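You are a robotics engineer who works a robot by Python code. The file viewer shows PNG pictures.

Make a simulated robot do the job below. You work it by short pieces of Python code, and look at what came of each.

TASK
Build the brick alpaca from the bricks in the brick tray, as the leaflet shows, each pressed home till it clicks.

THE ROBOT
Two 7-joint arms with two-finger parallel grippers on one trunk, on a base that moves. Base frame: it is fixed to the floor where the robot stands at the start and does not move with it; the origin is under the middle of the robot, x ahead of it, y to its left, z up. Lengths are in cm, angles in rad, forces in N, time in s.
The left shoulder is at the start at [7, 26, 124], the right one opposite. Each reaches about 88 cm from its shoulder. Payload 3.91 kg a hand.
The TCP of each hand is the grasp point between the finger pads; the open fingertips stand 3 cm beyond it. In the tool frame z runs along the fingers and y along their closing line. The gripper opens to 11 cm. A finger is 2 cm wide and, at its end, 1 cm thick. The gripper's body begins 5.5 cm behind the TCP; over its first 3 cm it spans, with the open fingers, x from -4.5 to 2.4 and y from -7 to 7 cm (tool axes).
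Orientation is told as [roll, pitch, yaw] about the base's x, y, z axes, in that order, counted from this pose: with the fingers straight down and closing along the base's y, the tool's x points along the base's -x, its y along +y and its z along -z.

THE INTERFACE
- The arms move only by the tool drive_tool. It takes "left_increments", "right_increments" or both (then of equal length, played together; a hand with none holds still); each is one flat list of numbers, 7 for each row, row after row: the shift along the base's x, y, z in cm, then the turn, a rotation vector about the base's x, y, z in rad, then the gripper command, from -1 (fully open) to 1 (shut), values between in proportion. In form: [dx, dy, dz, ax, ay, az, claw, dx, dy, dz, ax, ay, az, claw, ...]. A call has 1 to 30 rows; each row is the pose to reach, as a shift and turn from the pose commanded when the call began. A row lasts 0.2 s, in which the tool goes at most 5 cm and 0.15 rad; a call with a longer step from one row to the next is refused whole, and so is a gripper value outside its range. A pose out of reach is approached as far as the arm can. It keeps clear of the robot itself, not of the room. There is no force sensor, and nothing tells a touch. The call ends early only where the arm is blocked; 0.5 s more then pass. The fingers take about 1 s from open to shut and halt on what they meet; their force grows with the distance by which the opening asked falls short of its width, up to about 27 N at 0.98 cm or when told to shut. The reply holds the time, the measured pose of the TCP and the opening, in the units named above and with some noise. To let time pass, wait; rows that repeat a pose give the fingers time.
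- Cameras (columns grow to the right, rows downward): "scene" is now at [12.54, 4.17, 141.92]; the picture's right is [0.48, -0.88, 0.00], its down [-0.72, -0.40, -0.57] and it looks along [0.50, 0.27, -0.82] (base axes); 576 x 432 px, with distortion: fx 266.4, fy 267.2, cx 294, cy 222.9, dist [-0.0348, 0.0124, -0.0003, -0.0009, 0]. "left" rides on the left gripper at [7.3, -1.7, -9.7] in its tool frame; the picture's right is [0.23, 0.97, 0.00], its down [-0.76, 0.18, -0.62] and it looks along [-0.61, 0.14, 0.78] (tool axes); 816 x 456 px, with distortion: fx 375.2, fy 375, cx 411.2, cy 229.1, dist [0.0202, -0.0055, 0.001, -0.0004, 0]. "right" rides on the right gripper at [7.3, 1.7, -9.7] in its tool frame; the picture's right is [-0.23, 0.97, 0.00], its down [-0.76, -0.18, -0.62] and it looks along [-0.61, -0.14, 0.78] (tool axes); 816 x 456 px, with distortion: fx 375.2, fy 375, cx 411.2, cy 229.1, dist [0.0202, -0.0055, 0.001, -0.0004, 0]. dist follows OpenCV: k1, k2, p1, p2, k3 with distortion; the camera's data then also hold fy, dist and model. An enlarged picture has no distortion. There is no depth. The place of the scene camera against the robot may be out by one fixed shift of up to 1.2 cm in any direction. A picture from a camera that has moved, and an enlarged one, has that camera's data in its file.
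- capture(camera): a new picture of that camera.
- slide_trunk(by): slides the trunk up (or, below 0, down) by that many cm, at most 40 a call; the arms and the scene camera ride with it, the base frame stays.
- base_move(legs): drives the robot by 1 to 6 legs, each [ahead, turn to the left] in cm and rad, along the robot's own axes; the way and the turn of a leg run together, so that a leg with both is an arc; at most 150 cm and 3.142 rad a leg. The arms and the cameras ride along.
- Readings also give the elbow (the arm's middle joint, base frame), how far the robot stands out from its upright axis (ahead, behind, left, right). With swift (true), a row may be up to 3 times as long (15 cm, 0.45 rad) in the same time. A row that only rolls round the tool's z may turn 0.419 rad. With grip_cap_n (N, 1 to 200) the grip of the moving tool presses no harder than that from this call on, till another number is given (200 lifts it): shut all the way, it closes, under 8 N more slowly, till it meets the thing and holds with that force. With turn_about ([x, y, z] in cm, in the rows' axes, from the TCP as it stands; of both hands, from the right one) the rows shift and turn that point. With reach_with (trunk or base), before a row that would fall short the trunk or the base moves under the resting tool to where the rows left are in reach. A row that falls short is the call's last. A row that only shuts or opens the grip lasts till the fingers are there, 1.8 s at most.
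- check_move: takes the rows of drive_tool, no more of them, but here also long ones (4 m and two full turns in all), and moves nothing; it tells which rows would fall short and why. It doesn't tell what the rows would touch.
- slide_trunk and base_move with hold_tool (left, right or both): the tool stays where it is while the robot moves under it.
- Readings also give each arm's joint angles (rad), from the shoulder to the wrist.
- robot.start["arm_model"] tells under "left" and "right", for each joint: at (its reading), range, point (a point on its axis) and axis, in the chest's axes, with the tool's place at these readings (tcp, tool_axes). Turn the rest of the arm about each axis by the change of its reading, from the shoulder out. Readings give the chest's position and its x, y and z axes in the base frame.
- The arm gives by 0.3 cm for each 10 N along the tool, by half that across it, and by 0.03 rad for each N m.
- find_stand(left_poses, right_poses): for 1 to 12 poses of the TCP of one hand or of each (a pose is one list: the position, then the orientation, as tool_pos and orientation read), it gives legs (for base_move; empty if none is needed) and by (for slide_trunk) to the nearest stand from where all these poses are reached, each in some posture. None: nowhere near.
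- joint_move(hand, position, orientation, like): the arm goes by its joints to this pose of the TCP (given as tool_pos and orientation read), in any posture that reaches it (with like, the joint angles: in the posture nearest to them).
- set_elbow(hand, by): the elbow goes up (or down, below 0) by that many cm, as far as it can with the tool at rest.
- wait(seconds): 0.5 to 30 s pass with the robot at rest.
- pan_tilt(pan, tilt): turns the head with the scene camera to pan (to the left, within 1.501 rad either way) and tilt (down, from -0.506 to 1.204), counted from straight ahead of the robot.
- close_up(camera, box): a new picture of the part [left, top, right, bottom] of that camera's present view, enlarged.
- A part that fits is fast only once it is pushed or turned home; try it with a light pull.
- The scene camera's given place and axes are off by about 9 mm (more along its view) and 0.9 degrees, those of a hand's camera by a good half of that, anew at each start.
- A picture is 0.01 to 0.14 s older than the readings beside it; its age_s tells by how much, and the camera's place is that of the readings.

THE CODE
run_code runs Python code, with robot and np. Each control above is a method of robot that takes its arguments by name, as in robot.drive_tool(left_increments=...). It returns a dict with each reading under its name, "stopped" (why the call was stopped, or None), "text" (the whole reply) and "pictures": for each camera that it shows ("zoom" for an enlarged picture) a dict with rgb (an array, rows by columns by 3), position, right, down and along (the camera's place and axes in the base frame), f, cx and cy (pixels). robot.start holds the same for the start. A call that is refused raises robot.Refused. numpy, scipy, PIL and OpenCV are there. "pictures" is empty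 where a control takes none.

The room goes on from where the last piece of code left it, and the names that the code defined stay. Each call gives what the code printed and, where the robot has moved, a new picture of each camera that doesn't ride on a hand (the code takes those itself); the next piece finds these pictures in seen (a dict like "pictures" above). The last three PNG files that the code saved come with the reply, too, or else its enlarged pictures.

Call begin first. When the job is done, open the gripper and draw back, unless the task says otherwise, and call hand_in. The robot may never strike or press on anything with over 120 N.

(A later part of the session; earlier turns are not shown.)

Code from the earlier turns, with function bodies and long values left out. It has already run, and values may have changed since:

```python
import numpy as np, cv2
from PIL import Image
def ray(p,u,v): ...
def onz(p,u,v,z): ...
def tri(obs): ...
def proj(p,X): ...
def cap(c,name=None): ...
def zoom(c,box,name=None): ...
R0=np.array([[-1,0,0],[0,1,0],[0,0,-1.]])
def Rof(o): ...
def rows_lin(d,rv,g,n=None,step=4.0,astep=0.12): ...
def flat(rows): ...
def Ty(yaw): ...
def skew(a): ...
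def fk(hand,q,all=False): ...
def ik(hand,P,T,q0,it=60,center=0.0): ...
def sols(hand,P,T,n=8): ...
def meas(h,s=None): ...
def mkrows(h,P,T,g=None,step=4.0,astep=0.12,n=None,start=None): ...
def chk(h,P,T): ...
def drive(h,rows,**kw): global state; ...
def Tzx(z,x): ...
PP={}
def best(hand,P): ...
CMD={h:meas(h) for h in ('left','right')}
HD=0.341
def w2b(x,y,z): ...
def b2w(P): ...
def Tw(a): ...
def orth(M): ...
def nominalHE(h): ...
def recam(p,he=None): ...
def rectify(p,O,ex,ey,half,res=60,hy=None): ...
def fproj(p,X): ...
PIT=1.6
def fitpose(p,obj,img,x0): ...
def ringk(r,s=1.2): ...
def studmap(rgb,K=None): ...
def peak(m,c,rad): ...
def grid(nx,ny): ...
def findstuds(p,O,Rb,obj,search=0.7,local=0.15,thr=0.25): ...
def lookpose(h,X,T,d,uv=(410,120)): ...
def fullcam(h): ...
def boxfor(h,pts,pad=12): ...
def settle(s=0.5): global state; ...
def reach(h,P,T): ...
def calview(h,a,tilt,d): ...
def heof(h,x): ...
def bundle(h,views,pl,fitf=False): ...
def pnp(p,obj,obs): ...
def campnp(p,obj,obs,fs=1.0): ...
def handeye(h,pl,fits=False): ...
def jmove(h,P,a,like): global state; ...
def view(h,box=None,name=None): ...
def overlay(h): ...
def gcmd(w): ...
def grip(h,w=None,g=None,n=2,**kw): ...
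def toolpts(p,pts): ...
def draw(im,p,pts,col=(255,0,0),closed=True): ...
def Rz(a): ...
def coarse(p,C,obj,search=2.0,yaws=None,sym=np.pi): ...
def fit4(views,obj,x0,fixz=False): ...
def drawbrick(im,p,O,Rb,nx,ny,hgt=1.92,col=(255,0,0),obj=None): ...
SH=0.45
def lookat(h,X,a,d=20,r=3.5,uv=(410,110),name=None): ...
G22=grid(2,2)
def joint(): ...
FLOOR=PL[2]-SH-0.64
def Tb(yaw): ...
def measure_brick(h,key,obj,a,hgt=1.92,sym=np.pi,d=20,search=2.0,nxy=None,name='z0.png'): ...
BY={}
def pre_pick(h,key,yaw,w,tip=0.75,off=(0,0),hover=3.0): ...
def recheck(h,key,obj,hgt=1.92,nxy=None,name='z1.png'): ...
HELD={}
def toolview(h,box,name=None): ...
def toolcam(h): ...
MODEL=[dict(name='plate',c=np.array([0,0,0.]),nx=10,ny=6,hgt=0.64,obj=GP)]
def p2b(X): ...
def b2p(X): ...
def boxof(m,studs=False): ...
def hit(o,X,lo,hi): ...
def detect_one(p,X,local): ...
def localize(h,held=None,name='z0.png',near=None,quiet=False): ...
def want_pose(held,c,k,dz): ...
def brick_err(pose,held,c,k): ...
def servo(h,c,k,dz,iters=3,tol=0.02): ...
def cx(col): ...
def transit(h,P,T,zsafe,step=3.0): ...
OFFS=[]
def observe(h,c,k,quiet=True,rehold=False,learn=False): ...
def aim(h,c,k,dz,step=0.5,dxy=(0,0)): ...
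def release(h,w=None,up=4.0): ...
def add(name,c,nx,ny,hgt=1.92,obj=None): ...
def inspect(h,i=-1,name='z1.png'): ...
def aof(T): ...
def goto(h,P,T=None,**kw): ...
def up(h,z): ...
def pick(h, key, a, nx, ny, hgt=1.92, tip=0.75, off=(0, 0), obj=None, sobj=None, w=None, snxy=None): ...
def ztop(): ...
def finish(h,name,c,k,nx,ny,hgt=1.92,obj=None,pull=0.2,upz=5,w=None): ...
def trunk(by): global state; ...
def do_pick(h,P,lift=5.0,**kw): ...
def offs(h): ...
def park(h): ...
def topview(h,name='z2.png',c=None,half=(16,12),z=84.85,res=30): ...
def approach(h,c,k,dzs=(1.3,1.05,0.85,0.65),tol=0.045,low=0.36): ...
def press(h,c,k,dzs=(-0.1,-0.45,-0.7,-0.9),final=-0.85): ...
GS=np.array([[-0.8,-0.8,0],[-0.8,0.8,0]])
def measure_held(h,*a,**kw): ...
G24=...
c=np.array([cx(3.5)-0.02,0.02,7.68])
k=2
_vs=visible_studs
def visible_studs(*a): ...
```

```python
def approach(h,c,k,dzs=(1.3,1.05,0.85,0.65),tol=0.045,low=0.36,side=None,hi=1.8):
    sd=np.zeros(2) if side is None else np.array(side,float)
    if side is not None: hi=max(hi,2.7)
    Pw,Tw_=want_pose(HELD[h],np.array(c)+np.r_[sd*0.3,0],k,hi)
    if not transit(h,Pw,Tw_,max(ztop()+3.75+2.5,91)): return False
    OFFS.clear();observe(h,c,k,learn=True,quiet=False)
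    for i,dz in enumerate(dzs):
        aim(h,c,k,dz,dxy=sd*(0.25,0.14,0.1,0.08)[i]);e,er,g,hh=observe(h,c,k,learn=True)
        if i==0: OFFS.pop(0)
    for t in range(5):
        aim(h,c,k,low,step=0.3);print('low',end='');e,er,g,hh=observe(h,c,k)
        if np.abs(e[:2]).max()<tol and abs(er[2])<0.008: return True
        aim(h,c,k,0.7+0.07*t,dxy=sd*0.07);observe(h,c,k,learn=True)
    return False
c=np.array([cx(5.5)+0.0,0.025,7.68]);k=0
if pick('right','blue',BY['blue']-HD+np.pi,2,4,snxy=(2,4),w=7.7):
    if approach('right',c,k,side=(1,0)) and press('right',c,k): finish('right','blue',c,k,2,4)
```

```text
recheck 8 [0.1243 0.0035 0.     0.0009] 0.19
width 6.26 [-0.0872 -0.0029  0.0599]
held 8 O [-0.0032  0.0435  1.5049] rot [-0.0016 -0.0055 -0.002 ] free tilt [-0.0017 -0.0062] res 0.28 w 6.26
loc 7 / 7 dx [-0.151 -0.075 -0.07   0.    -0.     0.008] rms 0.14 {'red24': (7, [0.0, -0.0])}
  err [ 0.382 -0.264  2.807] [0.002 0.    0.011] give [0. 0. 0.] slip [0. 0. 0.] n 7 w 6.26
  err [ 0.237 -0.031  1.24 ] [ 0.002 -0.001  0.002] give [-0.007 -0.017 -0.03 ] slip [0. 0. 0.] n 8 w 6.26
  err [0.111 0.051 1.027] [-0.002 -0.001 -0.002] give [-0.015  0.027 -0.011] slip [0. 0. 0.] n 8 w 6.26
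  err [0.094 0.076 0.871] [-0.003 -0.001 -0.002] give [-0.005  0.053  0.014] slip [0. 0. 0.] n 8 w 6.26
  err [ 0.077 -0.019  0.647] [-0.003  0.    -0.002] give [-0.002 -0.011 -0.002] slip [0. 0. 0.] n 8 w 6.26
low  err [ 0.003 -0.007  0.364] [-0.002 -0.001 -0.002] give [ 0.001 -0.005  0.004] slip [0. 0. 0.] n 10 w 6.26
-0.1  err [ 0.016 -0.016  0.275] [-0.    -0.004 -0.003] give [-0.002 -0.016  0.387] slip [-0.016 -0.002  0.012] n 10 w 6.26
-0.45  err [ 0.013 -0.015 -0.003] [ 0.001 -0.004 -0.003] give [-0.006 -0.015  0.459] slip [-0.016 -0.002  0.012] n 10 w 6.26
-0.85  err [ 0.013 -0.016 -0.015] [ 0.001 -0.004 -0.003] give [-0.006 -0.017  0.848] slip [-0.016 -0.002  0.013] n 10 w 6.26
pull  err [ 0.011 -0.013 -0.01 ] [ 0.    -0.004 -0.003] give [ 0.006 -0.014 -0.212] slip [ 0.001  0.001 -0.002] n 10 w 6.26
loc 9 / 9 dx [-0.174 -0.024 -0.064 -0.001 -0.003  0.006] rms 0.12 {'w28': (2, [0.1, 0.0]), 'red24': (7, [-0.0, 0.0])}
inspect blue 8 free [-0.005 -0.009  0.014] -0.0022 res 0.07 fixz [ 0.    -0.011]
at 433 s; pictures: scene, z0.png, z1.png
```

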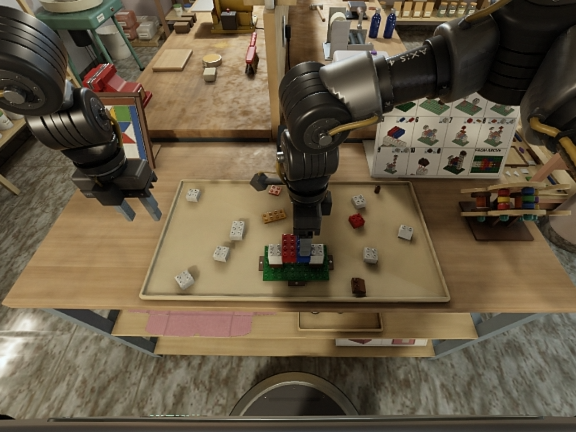

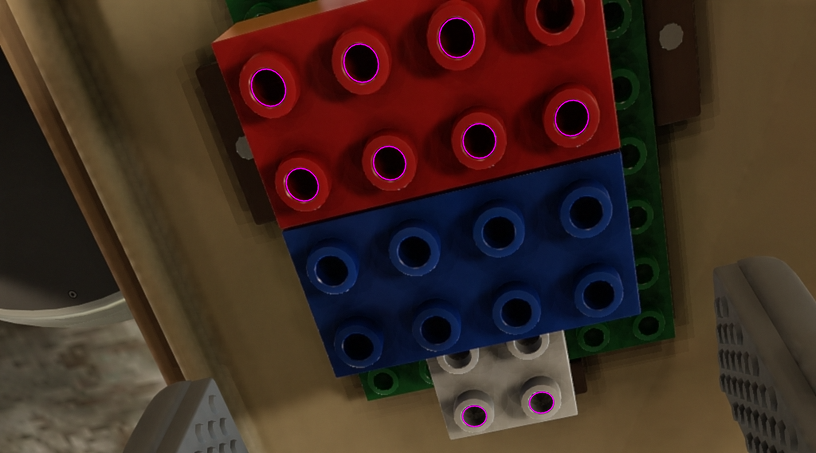

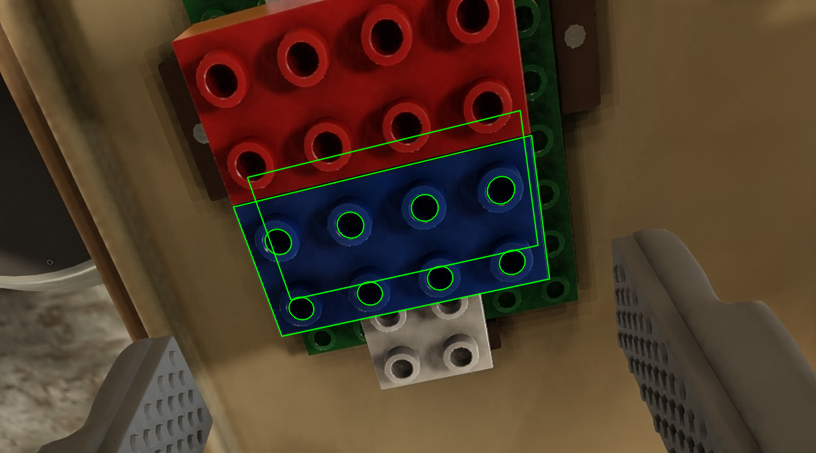

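```python
def best_a(key,pref,sym=np.pi/2):
    a=BY[key]-HD;return a+np.round((pref-a)/sym)*sym
def clear(h): up(h,ztop()+6.5)
clear('right');goto('right',w2b(48,-20,CMD['right'][0][2]),Tw(3.14))
x=measure_brick('right','w6',G22,3.14,sym=np.pi/2,nxy=(2,2))
c=np.array([cx(7.5)+0.01,0.02,7.68]);k=0
if pick('right','w6',best_a('w6',3.14),2,2,snxy=(2,2),w=4.6):
    if approach('right',c,k,side=(1,0)) and press('right',c,k): finish('right','w6',c,k,2,2)
```

```text
w6 score 0.55 4 free [48.7447  7.2575 84.8431  0.1969] 0.07 fixz [48.7472  7.2579 84.8501  0.1969] 0.07 W [ 46.261  -19.1667] a -0.144
recheck 4 [-0.0167  0.0317  0.     -0.0012] 0.09
width 3.05 [-0.1089 -0.0838 -0.1701]
held 4 O [0.0022 0.0431 1.4295] rot [ 0.0036 -0.0104  0.0097] free tilt [ 0.0049 -0.014 ] res 0.29 w 3.05
loc 9 / 9 dx [-0.082 -0.106  0.008 -0.001 -0.001  0.006] rms 0.1 {'blue': (7, [-0.0, 0.0])}
  err [ 0.44  -0.183  2.772] [-0.001  0.002  0.01 ] give [0. 0. 0.] slip [0. 0. 0.] n 9 w 3.05
  err [ 0.228 -0.007  1.316] [0.    0.002 0.002] give [-0.01  -0.003  0.008] slip [0. 0. 0.] n 9 w 3.05
  err [0.117 0.021 0.977] [-0.001 -0.003 -0.003] give [-0.013  0.012 -0.037] slip [0. 0. 0.] n 9 w 3.05
  err [0.095 0.028 0.875] [-0.002 -0.002 -0.003] give [-0.006  0.02   0.017] slip [0. 0. 0.] n 10 w 3.05
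  err [0.073 0.038 0.653] [-0.002 -0.003 -0.003] give [-0.008  0.03   0.002] slip [0. 0. 0.] n 10 w 3.05
low  err [-0.023  0.005  0.368] [-0.001 -0.003  0.003] give [-0.027  0.006  0.008] slip [0. 0. 0.] n 10 w 3.05
-0.1  err [-0.013  0.002  0.289] [-0.001 -0.007 -0.   ] give [-0.031  0.002  0.393] slip [-0.013 -0.001  0.004] n 10 w 3.05
-0.45  err [-0.015 -0.001 -0.001] [ 0.001 -0.007 -0.001] give [-0.034 -0.002  0.455] slip [-0.015 -0.001  0.007] n 10 w 3.05
-0.85  err [-0.015 -0.001 -0.002] [ 0.001 -0.007 -0.001] give [-0.033 -0.003  0.853] slip [-0.014 -0.001  0.005] n 10 w 3.05
pull  err [-0.01  -0.002 -0.003] [ 0.001 -0.006  0.001] give [-0.023 -0.003 -0.198] slip [-0.004 -0.001  0.005] n 10 w 3.05
loc 11 / 11 dx [ 0.063 -0.011  0.02  -0.002  0.     0.003] rms 0.07 {'blue': (8, [0.0, -0.0])}
inspect w6 4 free [-0.016  0.005  0.024] -0.0013 res 0.03 fixz [-0.007  0.003]
at 466 s; pictures: scene, z0.png, z1.png
```

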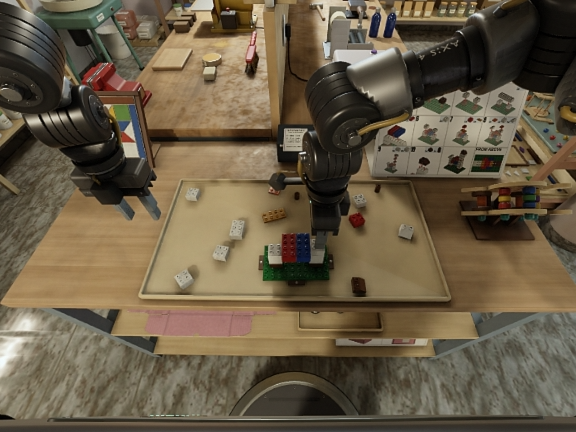

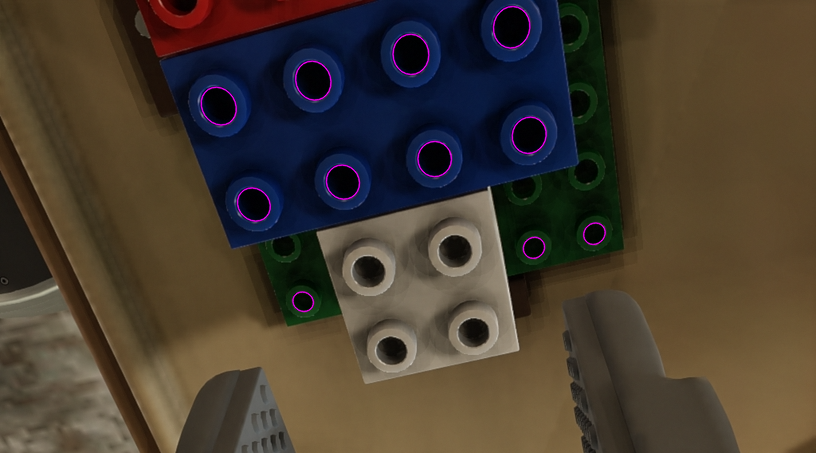

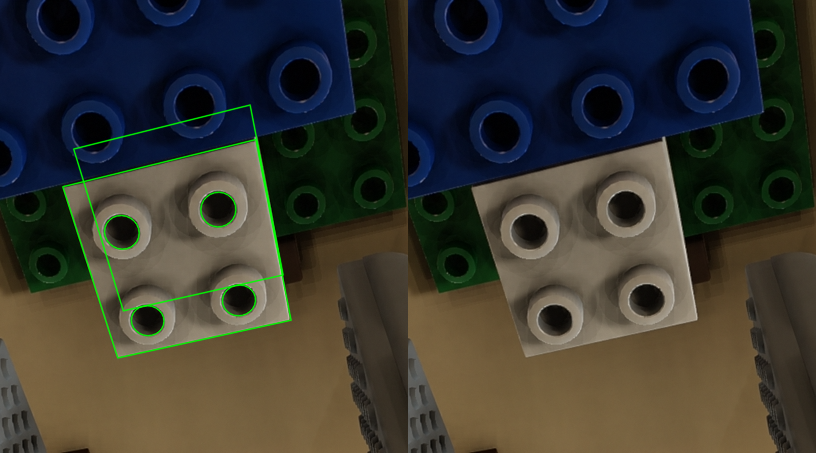

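```python
h='right';clear(h);goto(h,w2b(41,-18,CMD[h][0][2]),Tw(1.55))
P,T=pre_pick(h,'bs',BY['bs']+np.pi,4.0,tip=1.25,off=(-0.6,0))
x=recheck(h,'bs',GS,nxy=(2,2))
if x is not None and np.abs(x[:2]-PP['bs'][:2]).max()<0.25:
    P[:2]+=0.5*(x[:2]-PP['bs'][:2]);do_pick(h,P,lift=3.0)
    GSf=GS*[-1,1,1]
    hh=measure_held(h,2,2,tip=1.25,off=(-0.6,0),obj=GSf,name='z2.png')
```

```text
recheck 2 [ 0.0151 -0.0034  0.      0.0035] 0.12
width 3.06 [-0.0962 -0.1485  0.0199]
held 2 O [0.3381 0.0215 2.0061] rot [0.0003 0.0004 0.0086] free tilt [-0.0118  0.191 ] res 0.03 w 3.06
at 480 s; pictures: scene, z1.png, z2.png
```

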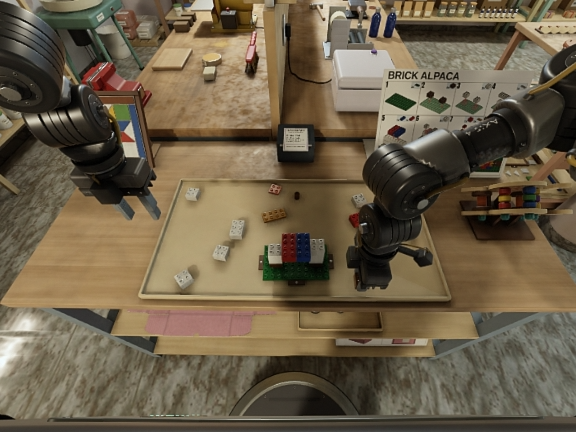

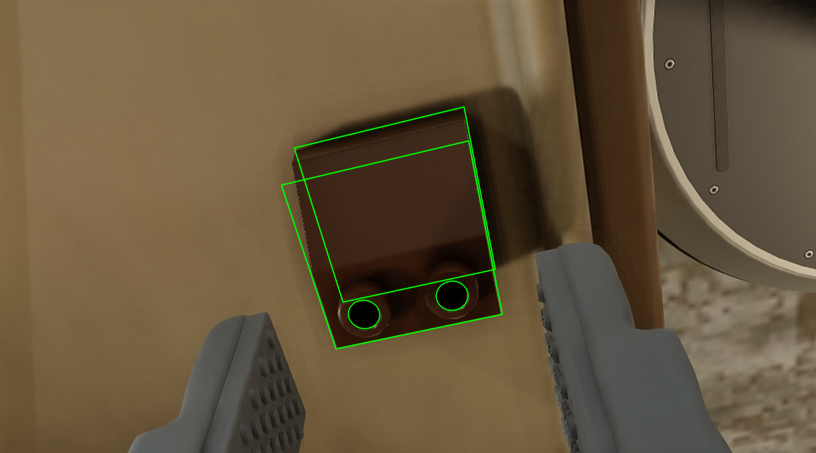

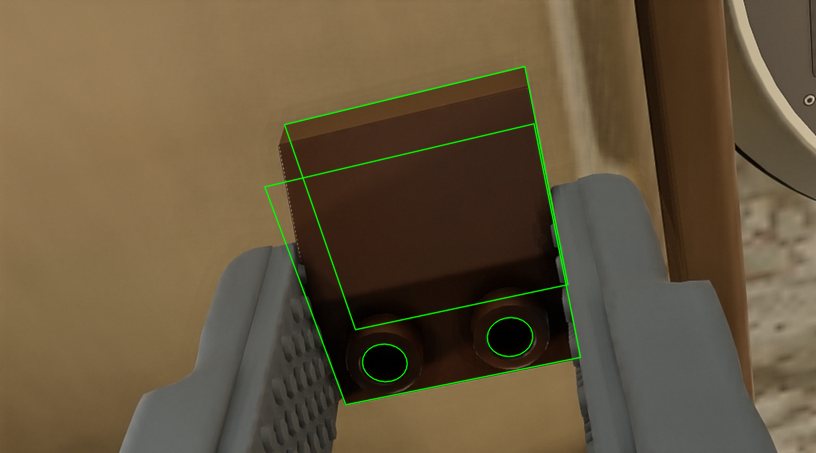

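```python
def setdown(h,Pxy,T,hh):
    z=FLOOR+hh['hgt']+SH+hh['O'][2]+0.05
    goto(h,np.r_[Pxy[:2],CMD[h][0][2]],T,step=2.5);goto(h,np.r_[Pxy[:2],z+0.8],step=1.2);goto(h,np.r_[Pxy[:2],z],step=0.4);settle()
    X=CMD[h][0]+T@hh['O'];grip(h,hh['ny']*PIT+1.4,n=1);settle();goto(h,CMD[h][0]+[0,0,4],step=1.2);settle();return X
PP['bs']=setdown('right',w2b(44,-25,0),T,hh)
recheck('right','bs',GS,nxy=(2,2),name='z2.png')
park('right')
goto('left',w2b(48,21,CMD['left'][0][2]),Tw(3.14))
x=measure_brick('left','w2',G22,3.14,sym=np.pi/2,nxy=(2,2));cap('left','l.png')
```

```text
recheck 2 [-0.1199 -0.2291  0.      0.0058] 0.11
w2 score 0.6 4 free [36.8636 42.856  84.8704  0.1381] 0.02 fixz [36.8572 42.8515 84.8501  0.1381] 0.04 W [46.9592 18.3538] a -0.203
at 495 s; pictures: scene, z2.png, z0.png, l.png
```

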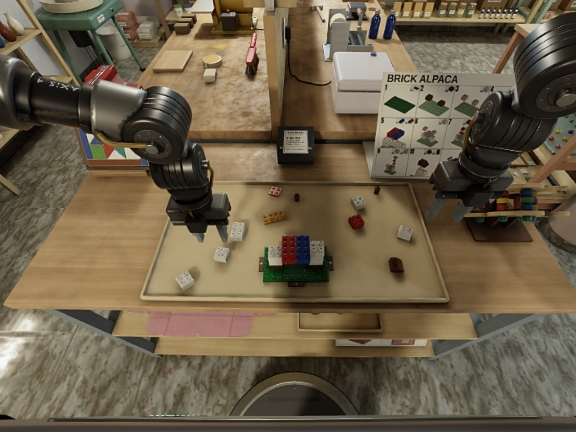

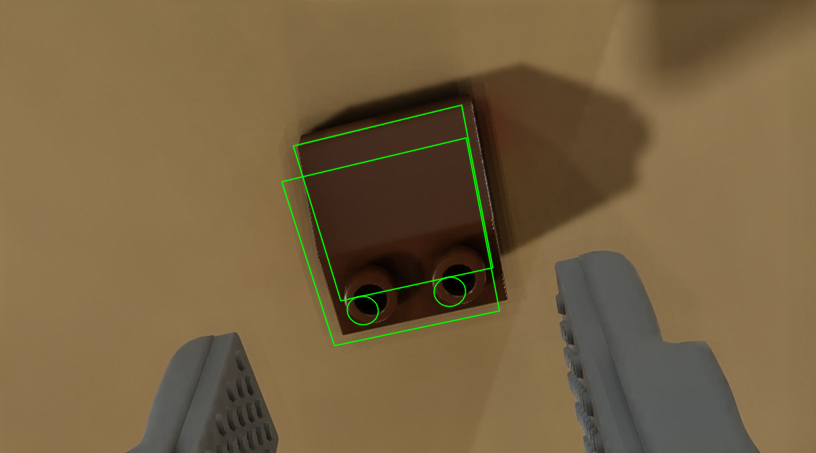

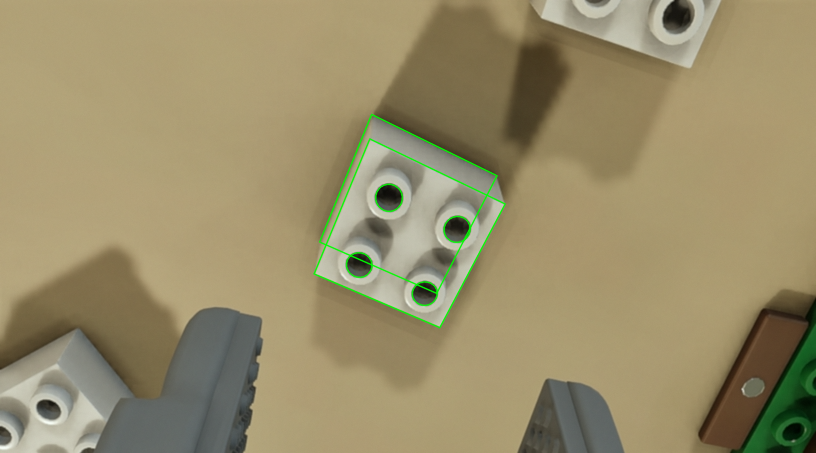

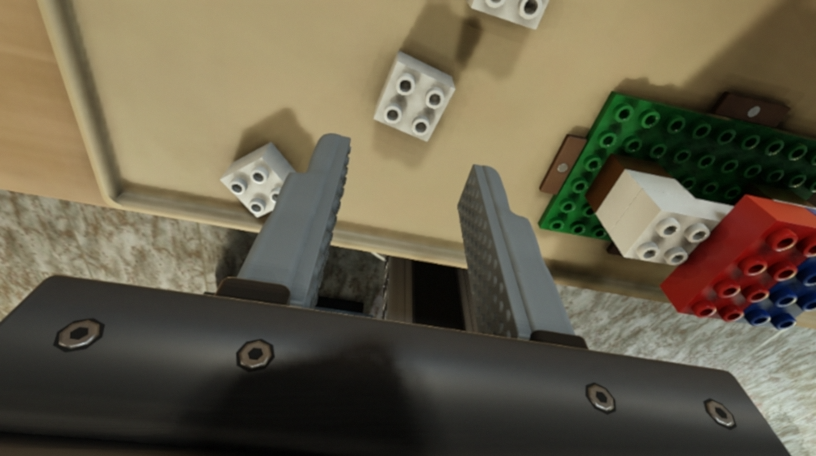

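```python
PP['bs']=PP['bs']+[-0.12,-0.23,0]
CMD['right']=(CMD['right'][0]+[-0.09,-0.14,0],Rz(0.008)@CMD['right'][1])
c=np.array([cx(1.5)-0.025,0.015,7.68]);k=2
if pick('left','w2',best_a('w2',3.0),2,2,snxy=(2,2),w=4.6):
    if approach('left',c,k,side=(-1,0)) and press('left',c,k): finish('left','w2',c,k,2,2)
```

```text
recheck 4 [-0.1705 -0.14    0.      0.001 ] 0.14
width 3.04 [-0.132   0.1385 -0.0201]
held 4 O [0.0243 0.0175 1.3514] rot [-0.0054 -0.0087  0.0001] free tilt [-0.0071 -0.0113] res 0.11 w 3.04
loc 10 / 10 dx [-0.018 -0.048 -0.049 -0.    -0.     0.003] rms 0.1 {'red24': (8, [-0.0, -0.0])}
  err [-0.303 -0.014  2.602] [-0.006  0.002  0.006] give [0. 0. 0.] slip [0. 0. 0.] n 10 w 3.04
  err [-0.243  0.043  1.325] [-0.005  0.002 -0.002] give [0.005 0.025 0.012] slip [0. 0. 0.] n 11 w 3.04
  err [-0.103 -0.017  1.038] [ 0.004  0.002 -0.002] give [ 0.02  -0.011 -0.006] slip [0. 0. 0.] n 10 w 3.04
  err [-0.101  0.018  0.886] [ 0.004 -0.006 -0.002] give [-0.006  0.009  0.023] slip [0. 0. 0.] n 10 w 3.04
  err [-0.101 -0.065  0.665] [ 0.004 -0.006 -0.002] give [-0.021 -0.052  0.011] slip [0. 0. 0.] n 10 w 3.04
low  err [-0.008 -0.018  0.399] [0.002 0.004 0.007] give [-0.003 -0.021  0.039] slip [0. 0. 0.] n 9 w 3.04
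-0.1  err [ 0.001 -0.025  0.279] [0.005 0.009 0.005] give [ 0.013 -0.031  0.41 ] slip [-0.006  0.002  0.03 ] n 10 w 3.04
-0.45  err [-0.002 -0.023 -0.01 ] [0.005 0.008 0.004] give [ 0.011 -0.028  0.474] slip [-0.008  0.003  0.034] n 9 w 3.04
-0.85  err [ 0.003 -0.021 -0.015] [0.004 0.01  0.003] give [ 0.017 -0.026  0.868] slip [-0.007  0.002  0.033] n 9 w 3.04
pull  err [-0.001 -0.016 -0.011] [0.001 0.006 0.003] give [ 0.005 -0.017 -0.213] slip [ 0.001  0.    -0.002] n 10 w 3.04
loc 11 / 11 dx [-0.017  0.024 -0.154  0.002  0.001 -0.   ] rms 0.07 {'red24': (8, [0.0, -0.0])}
inspect w2 4 free [-0.001 -0.003  0.015] 0.0048 res 0.05 fixz [-0.007 -0.005]
at 523 s; pictures: scene, z0.png, z1.png
```

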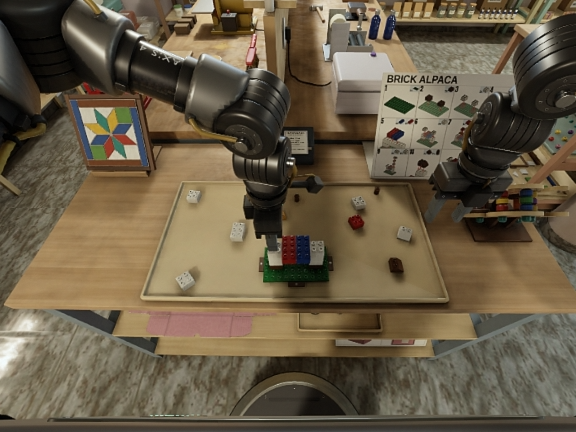

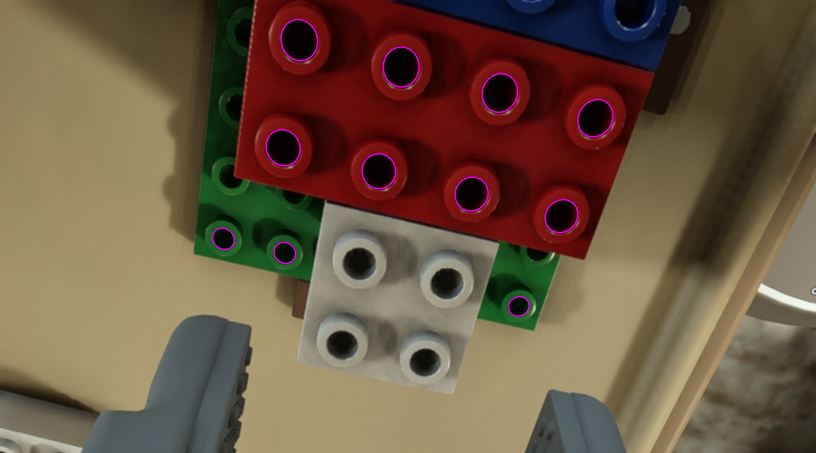

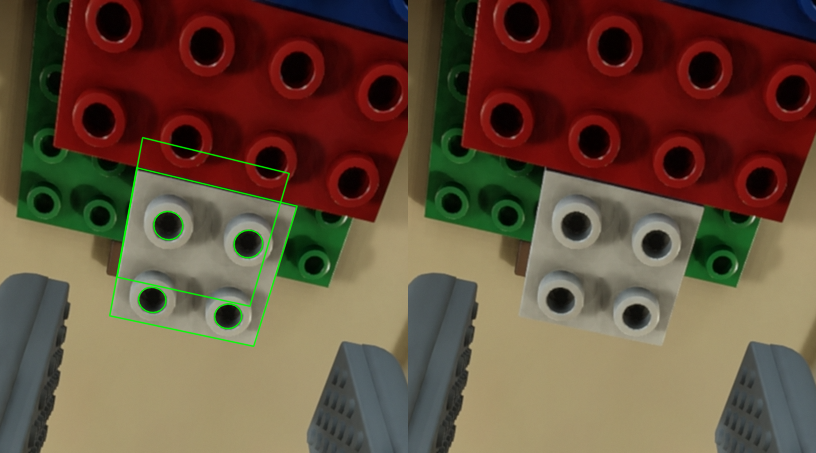

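```python
h='left';clear(h);goto(h,w2b(58,9,CMD[h][0][2]),Tw(2.4))
G42=grid(4,2)
x=measure_brick(h,'yp',G42,3.14,hgt=0.64,sym=np.pi,nxy=(4,2),d=22);cap(h,'l.png')
```

```text
yp score 0.57 8 free [52.6561 34.9917 83.4574  2.2324] 0.06 fixz [52.6842 35.0095 83.5701  2.2324] 0.3 W [59.2523  5.6703] a 1.891
at 528 s; pictures: scene, z0.png, l.png
```

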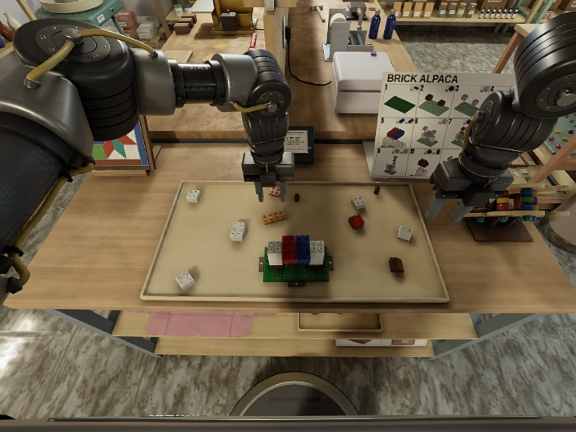

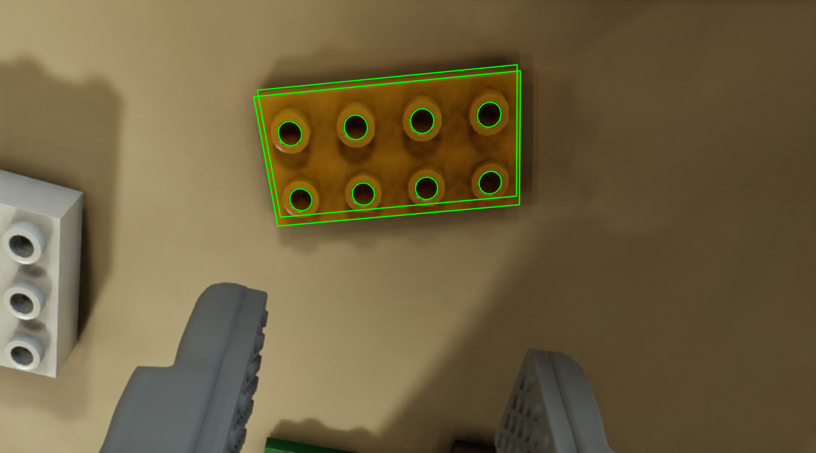

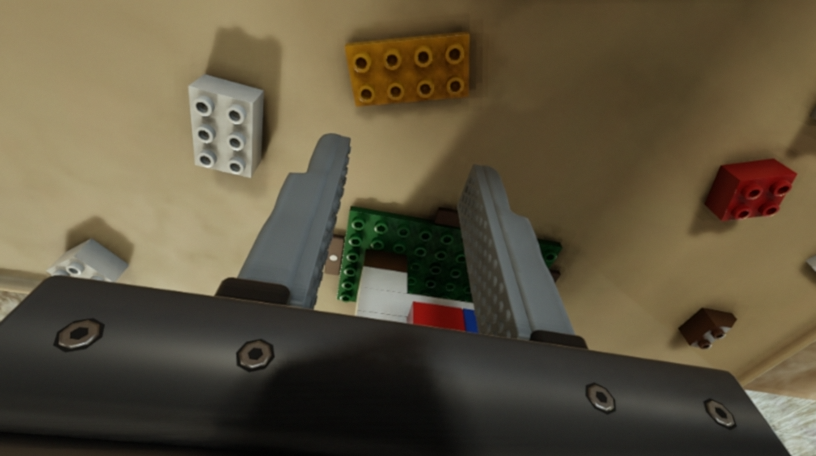

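```python
P,T=pre_pick(h,'yp',BY['yp'],4.6,tip=0.2)
x=recheck(h,'yp',G42,hgt=0.64,nxy=(4,2))
P[:2]+=0.5*(x[:2]-PP['yp'][:2])
for tip in (0.6,0.3,0.1,-0.1,-0.3):
    goto(h,np.r_[P[:2],FLOOR+3+tip],step=0.6);settle()
    hh=measure_held(h,4,2,hgt=0.64,tip=max(tip,0),quiet=True,name='z2.png');print(tip,hh['O'],'tip above floor',round(hh['O'][2]+1.09-3,3),meas(h)[0][2]-CMD[h][0][2])
    if hh['O'][2]+1.09-3>tip+0.12: break
goto(h,np.r_[P[:2],FLOOR+3+0.6],step=0.6);settle()
```

```text
recheck 8 [-0.084   0.1692  0.     -0.0012] 0.12
0.6 [0.1181 0.0512 2.4631] tip above floor 0.553 0.04990901313610152
0.3 [0.0974 0.0564 2.1395] tip above floor 0.229 0.019909013136100384
0.1 [0.1452 0.0989 1.9916] tip above floor 0.082 0.06990901313611175
-0.1 [0.1412 0.1029 1.989 ] tip above floor 0.079 0.25990901313609527
at 539 s; pictures: scene, z1.png, z2.png
```

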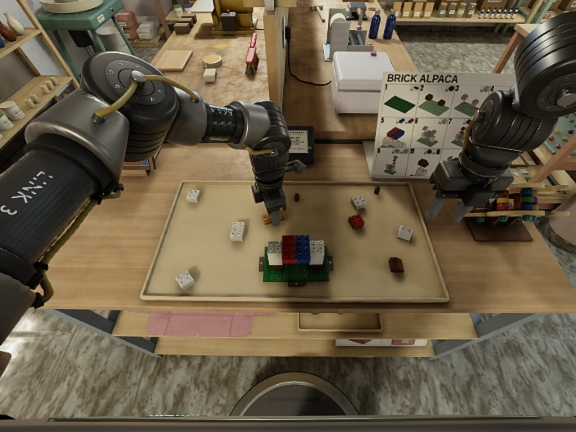

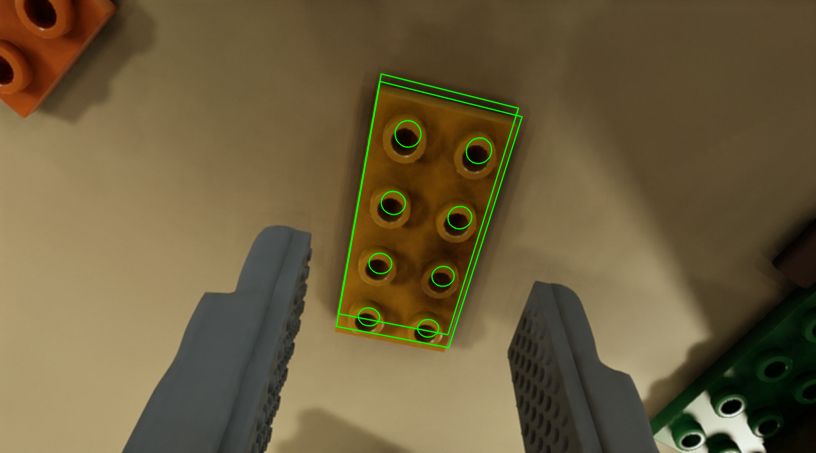

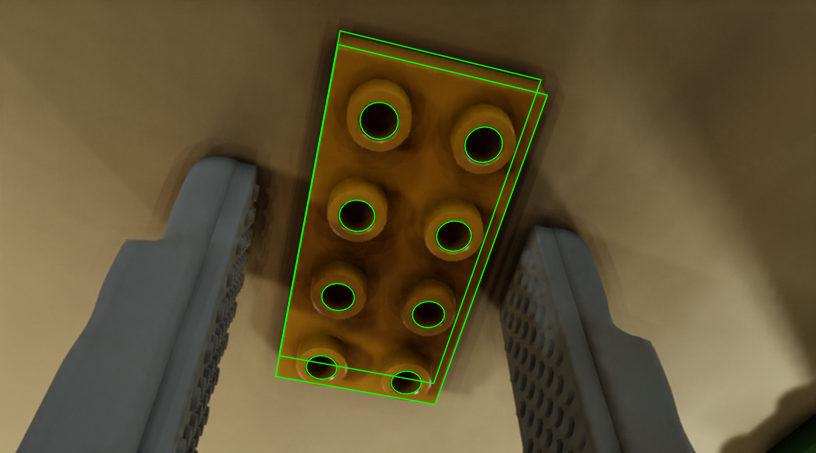

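```python
P3=np.r_[(P+T@np.array([0.12,0.07,0]))[:2],FLOOR+3+0.37]
do_pick(h,P3);HELD[h]=measure_held(h,4,2,hgt=0.64,tip=0.33)
c=np.array([-0.01,0.02,7.68+0.64]);k=2
if HELD[h]: print('tips above underside',HELD[h]['O'][2]+1.09-3.08);print(approach(h,c,k,low=0.42))
```

```text
width 3.1 [0.0292 0.1036 0.0199]
held 8 O [-0.0482  0.0113  2.2663] rot [-0.0096 -0.0015 -0.0017] free tilt [-0.0121 -0.0017] res 0.24 w 3.1
tips above underside 0.2532086751804066
loc 6 / 6 dx [-0.069 -0.162  0.018  0.002  0.002  0.   ] rms 0.19 {'w6': (2, [0.0, -0.2]), 'blue': (2, [-0.0, 0.1])}
  err [-0.006 -0.035  1.765] [-0.01   0.004  0.   ] give [0. 0. 0.] slip [0. 0. 0.] n 6 w 3.1
  err [0.024 0.028 1.318] [0.003 0.004 0.   ] give [0.016 0.01  0.009] slip [0. 0. 0.] n 8 w 3.1
  err [0.039 0.026 1.093] [ 0.003 -0.005 -0.   ] give [0.014 0.01  0.022] slip [0. 0. 0.] n 9 w 3.1
  err [-0.052  0.009  0.8  ] [ 0.003 -0.005 -0.   ] give [-0.041  0.002 -0.033] slip [0. 0. 0.] n 9 w 3.1
  err [0.021 0.041 0.634] [-0.002 -0.    -0.   ] give [ 0.016  0.035 -0.012] slip [0. 0. 0.] n 9 w 3.1
low  err [0.029 0.037 0.423] [-0.002 -0.    -0.   ] give [0.028 0.042 0.003] slip [0. 0. 0.] n 9 w 3.1
True
at 552 s; pictures: scene, z1.png, z0.png
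```

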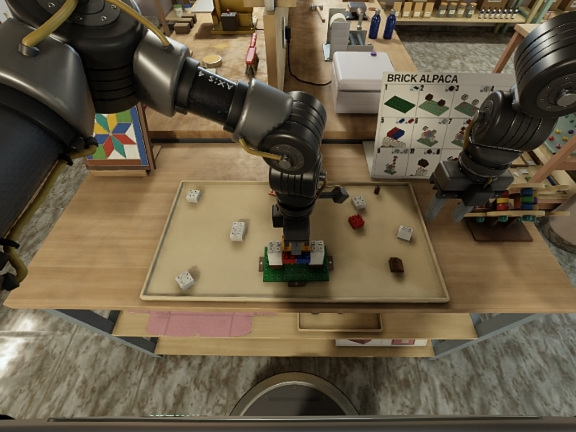

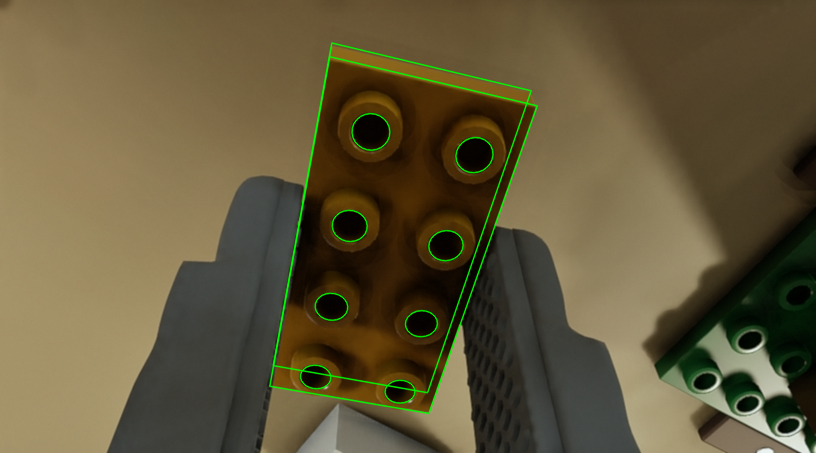

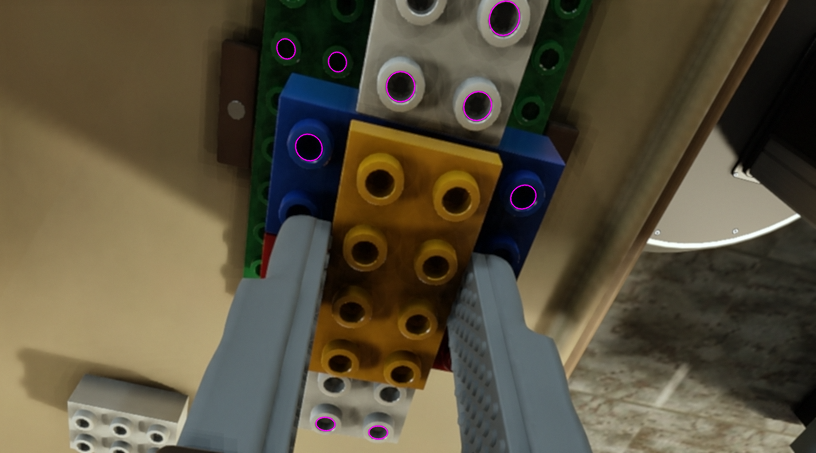

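```python
for dz in (0.1,-0.3,-0.6,-0.9):
    aim(h,c,k,dz,step=0.3);print(dz,end='');e,er,g,hh=observe(h,c,k,rehold=True)
    if np.abs(e[:2]).max()>0.15 or np.abs(er).max()>0.04 or e[2]<0.22: break
```

```text
0.1  err [-0.011 -0.006  0.321] [-0.001 -0.001 -0.002] give [-0.013 -0.012  0.224] slip [-0.001 -0.007  0.003] n 10 w 3.1
-0.3  err [-0.013 -0.007  0.29 ] [ 0.001 -0.001 -0.002] give [-0.015 -0.017  0.594] slip [-0.001 -0.007  0.004] n 10 w 3.1
-0.6  err [ 0.002 -0.006  0.15 ] [ 0.001  0.    -0.002] give [ 0.003 -0.017  0.751] slip [-0.    -0.007  0.002] n 11 w 3.1
at 556 s; pictures: scene, z1.png, z0.png
```

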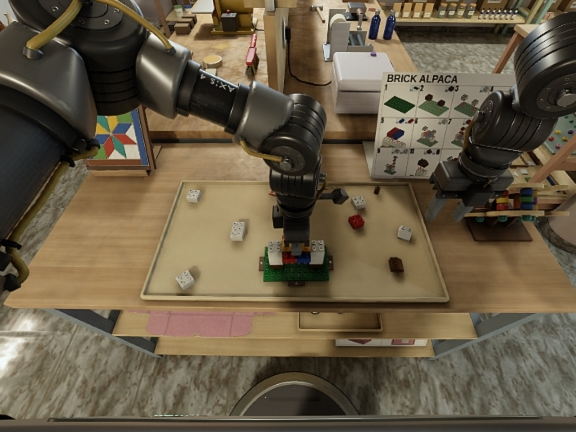

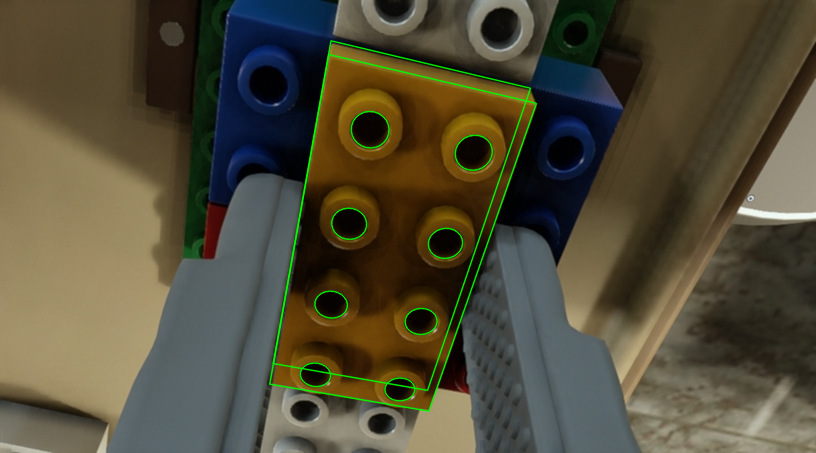

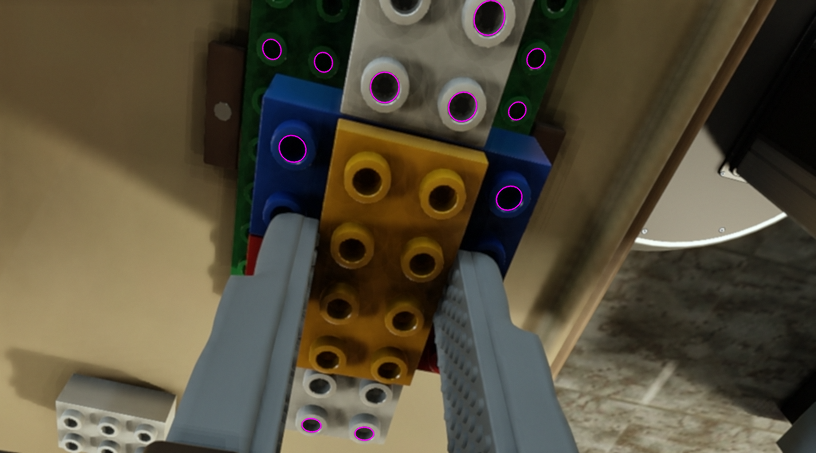

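```python
TIPZ={'left':3.08,'right':3.08}
def push(h,c,k,depths=(-0.3,-0.7,-1.1),gap=0.7,dxy=(0,0)):
    # fingertips on the studs of the piece at c
    save=HELD.get(h);HELD[h]=dict(O=np.array([0,0,TIPZ[h]]),R=R0,nx=0,ny=0,hgt=-SH,obj=np.zeros((0,3)))
    aim(h,c,k,1.5,step=1.0,dxy=dxy);grip(h,gap,n=1);settle()
    aim(h,c,k,0.6,dxy=dxy);observe(h,c,k)
    for dz in depths:
        aim(h,c,k,dz,step=0.3,dxy=dxy);print('push',dz,end='');e,er,g,_=observe(h,c,k)
    aim(h,c,k,1.0,step=0.4,dxy=dxy);HELD[h]=save
aim(h,c,k,0.2,step=0.3);release(h,w=4.4,up=2.2)
add('yp',c,4,2,0.64)
inspect(h,name='z2.png')
push(h,c,k)
grip(h,5.0,n=1);goto(h,CMD[h][0]+[0,0,3.5],step=1.2);settle();inspect(h)
```

```text
loc 12 / 12 dx [ 0.109 -0.154 -0.026  0.003  0.    -0.002] rms 0.27 {'red24': (2, [0.1, 0.1]), 'blue': (4, [-0.3, 0.0]), 'w6': (2, [0.2, -0.3]), 'w2': (2, [-0.1, -0.1])}
inspect yp 8 free [-0.026 -0.009  0.106] -0.0005 res 0.12 fixz [-0.077 -0.021]
  err [-0.003  0.046  0.573] [-0.002 -0.001 -0.001] give [-0.005  0.053 -0.027] slip [0. 0. 0.] n 11 w 0.77
push -0.3  err [-0.077 -0.017  0.077] [ 0.002 -0.002 -0.001] give [-0.082 -0.023  0.377] slip [0. 0. 0.] n 11 w 0.77
push -0.7  err [-0.069 -0.013 -0.051] [ 0.001 -0.001 -0.001] give [-0.073 -0.017  0.649] slip [0. 0. 0.] n 13 w 0.77
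push -1.1  err [-0.069 -0.013 -0.053] [ 0.002 -0.001 -0.001] give [-0.074 -0.02   1.047] slip [0. 0. 0.] n 13 w 0.77
loc 14 / 14 dx [ 0.02  -0.15  -0.126  0.002  0.003 -0.004] rms 0.2 {'red24': (3, [0.1, 0.2]), 'blue': (4, [-0.1, 0.0]), 'w6': (2, [0.2, -0.3]), 'w2': (4, [-0.0, -0.1])}
inspect yp 8 free [-0.002  0.002 -0.003] -0.001 res 0.04 fixz [-0.001  0.002]
at 571 s; pictures: scene, z2.png, z0.png, z1.png
```

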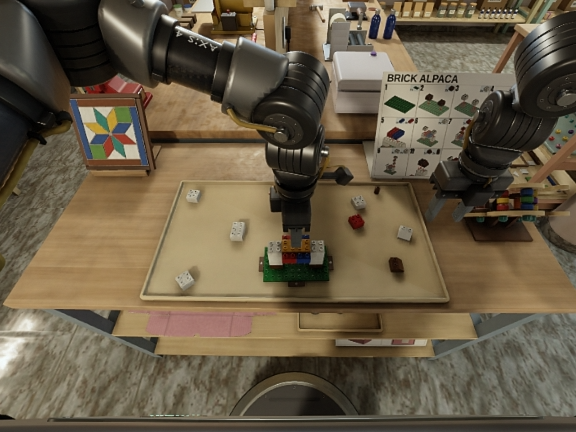

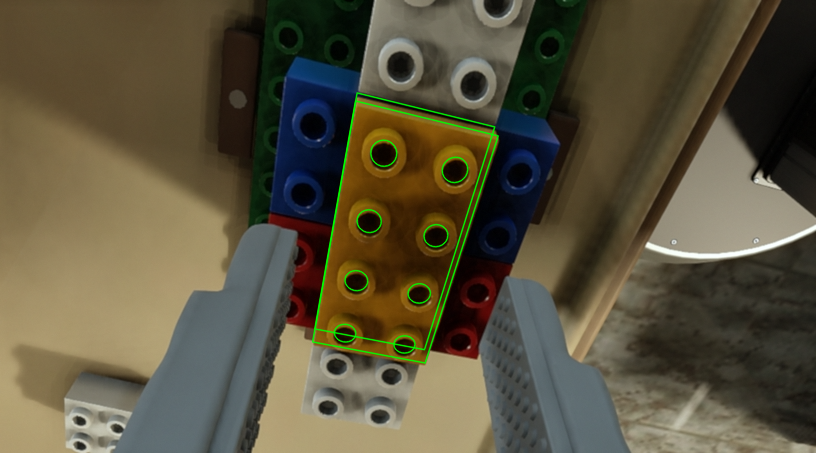

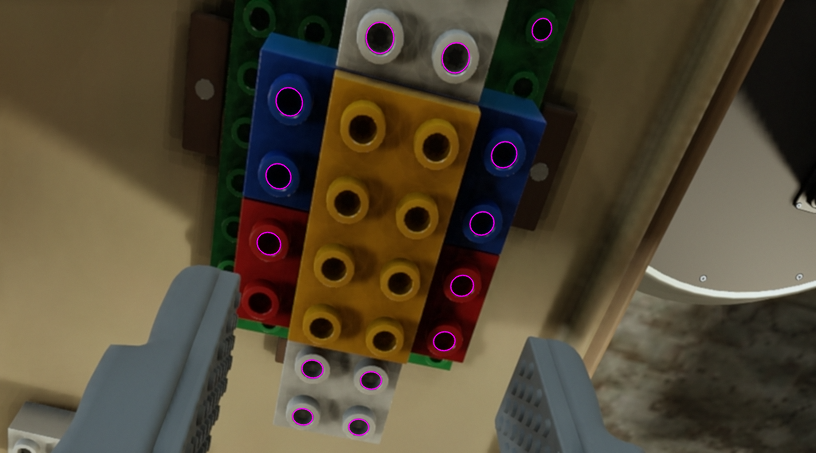

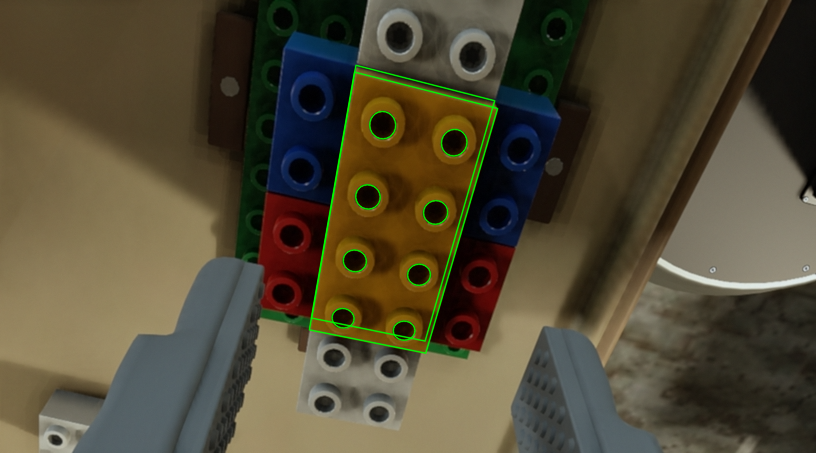

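```python
park('left');h='right'
goto(h,w2b(57,-19,100),Tw(3.14))
x=measure_brick(h,'red22',G22,3.14,sym=np.pi/2,nxy=(2,2))
c=np.array([-0.01,0.02,7.68+0.64+1.92]);k=2
if pick(h,'red22',best_a('red22',3.0),2,2,snxy=(2,2),w=4.6):
    if approach(h,c,k) and press(h,c,k): finish(h,'red22',c,k,2,2)
```

```text
red22 score 0.6 4 free [58.2844 12.8224 84.9093  0.7269] 0.05 fixz [58.2645 12.8193 84.8501  0.7269] 0.14 W [ 57.0901 -17.1084] a 0.386
recheck 4 [ 0.0038 -0.2505  0.      0.0003] 0.15
width 3.05 [ 0.1536  0.1359 -0.0401]
held 4 O [-0.1105  0.0443  1.4575] rot [-0.0009 -0.0146  0.0033] free tilt [-0.0012 -0.0198] res 0.11 w 3.05
loc 9 / 9 dx [ 0.04  -0.14  -0.014  0.004 -0.    -0.002] rms 0.28 {'blue': (3, [-0.4, 0.2]), 'w6': (2, [-0.0, -0.4]), 'w2': (1, [0.1, 0.1]), 'yp': (2, [0.3, -0.0])}
  err [-0.002  0.097  1.821] [ 0.002  0.004 -0.007] give [0. 0. 0.] slip [0. 0. 0.] n 9 w 3.05
  err [-0.047  0.014  1.297] [ 0.001 -0.004 -0.007] give [-0.026  0.006 -0.001] slip [0. 0. 0.] n 10 w 3.05
  err [0.045 0.029 1.085] [ 0.001 -0.004  0.002] give [0.019 0.014 0.018] slip [0. 0. 0.] n 10 w 3.05
  err [0.033 0.022 0.826] [0.001 0.004 0.002] give [ 0.026  0.014 -0.016] slip [0. 0. 0.] n 10 w 3.05
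  err [ 0.028 -0.063  0.604] [0.001 0.004 0.002] give [ 0.026 -0.049 -0.035] slip [0. 0. 0.] n 9 w 3.05
low  err [ 0.004 -0.025  0.36 ] [0.001 0.004 0.003] give [ 0.01  -0.026 -0.   ] slip [0. 0. 0.] n 9 w 3.05
-0.1  err [-0.011 -0.008  0.187] [-0.003  0.002  0.001] give [-0.008 -0.01   0.302] slip [-0.004 -0.007  0.015] n 8 w 3.05
-0.45  err [-0.01  -0.006 -0.007] [-0.003  0.002  0.001] give [-0.006 -0.008  0.458] slip [-0.004 -0.007  0.015] n 9 w 3.05
-0.85  err [-0.013 -0.007 -0.017] [-0.002  0.003  0.001] give [-0.007 -0.011  0.852] slip [-0.007 -0.008  0.019] n 9 w 3.05
pull  err [-0.011 -0.005 -0.012] [-0.003  0.003  0.001] give [-0.008 -0.001 -0.215] slip [ 0.001  0.    -0.002] n 10 w 3.05
loc 13 / 13 dx [-0.014 -0.049  0.018  0.002 -0.001 -0.   ] rms 0.29 {'red24': (1, [-0.5, 0.4]), 'blue': (3, [-0.3, 0.1]), 'w6': (2, [-0.1, -0.5]), 'w2': (4, [0.1, -0.0]), 'yp': (2, [0.3, 0.0])}
inspect red22 4 free [-0.018  0.002 -0.016] -0.0006 res 0.06 fixz [-0.011 -0.   ]
at 606 s; pictures: scene, z0.png, z1.png
```

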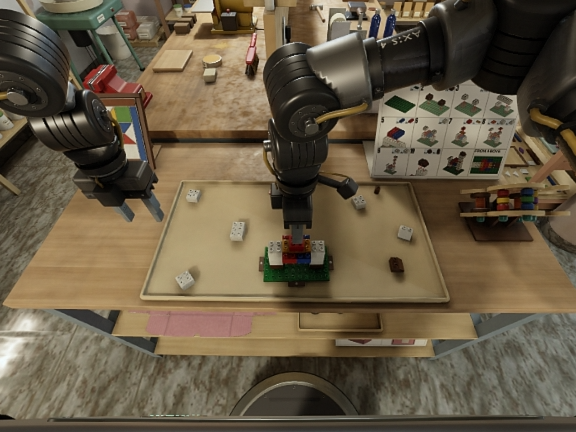

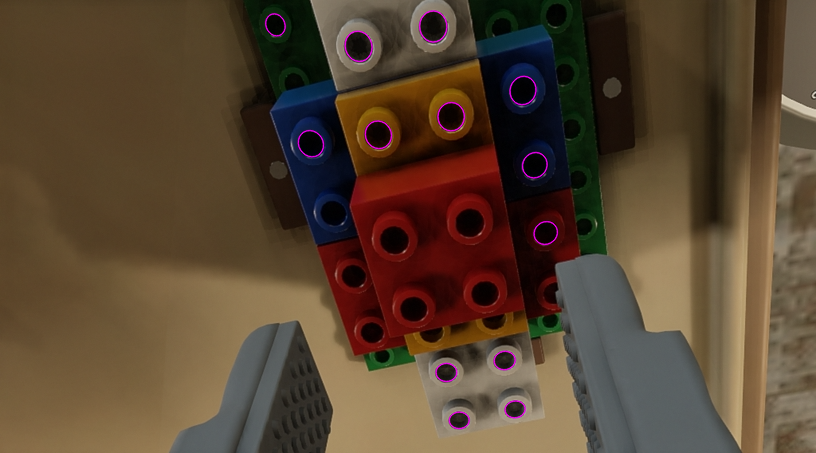

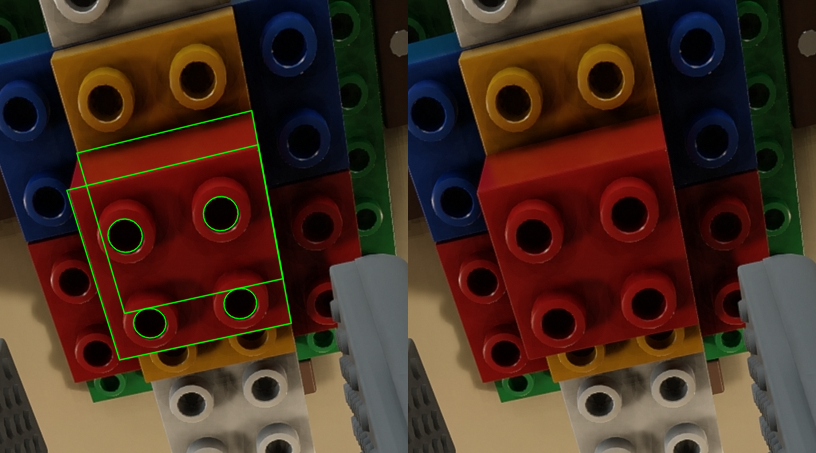

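```python
clear(h);goto(h,w2b(53,-27,CMD[h][0][2]),Tw(3.14))
x=measure_brick(h,'ws',GS,3.14,sym=2*np.pi,nxy=(2,2),search=2.0);cap(h,'r.png')
```

```text
ws score 0.58 2 free [58.6173 -0.5907 84.9248  3.0884] 0.0 fixz [58.5947 -0.5937 84.8501  3.0884] 0.11 W [ 52.9156 -29.8595] a 2.747
at 611 s; pictures: scene, z0.png, r.png
```

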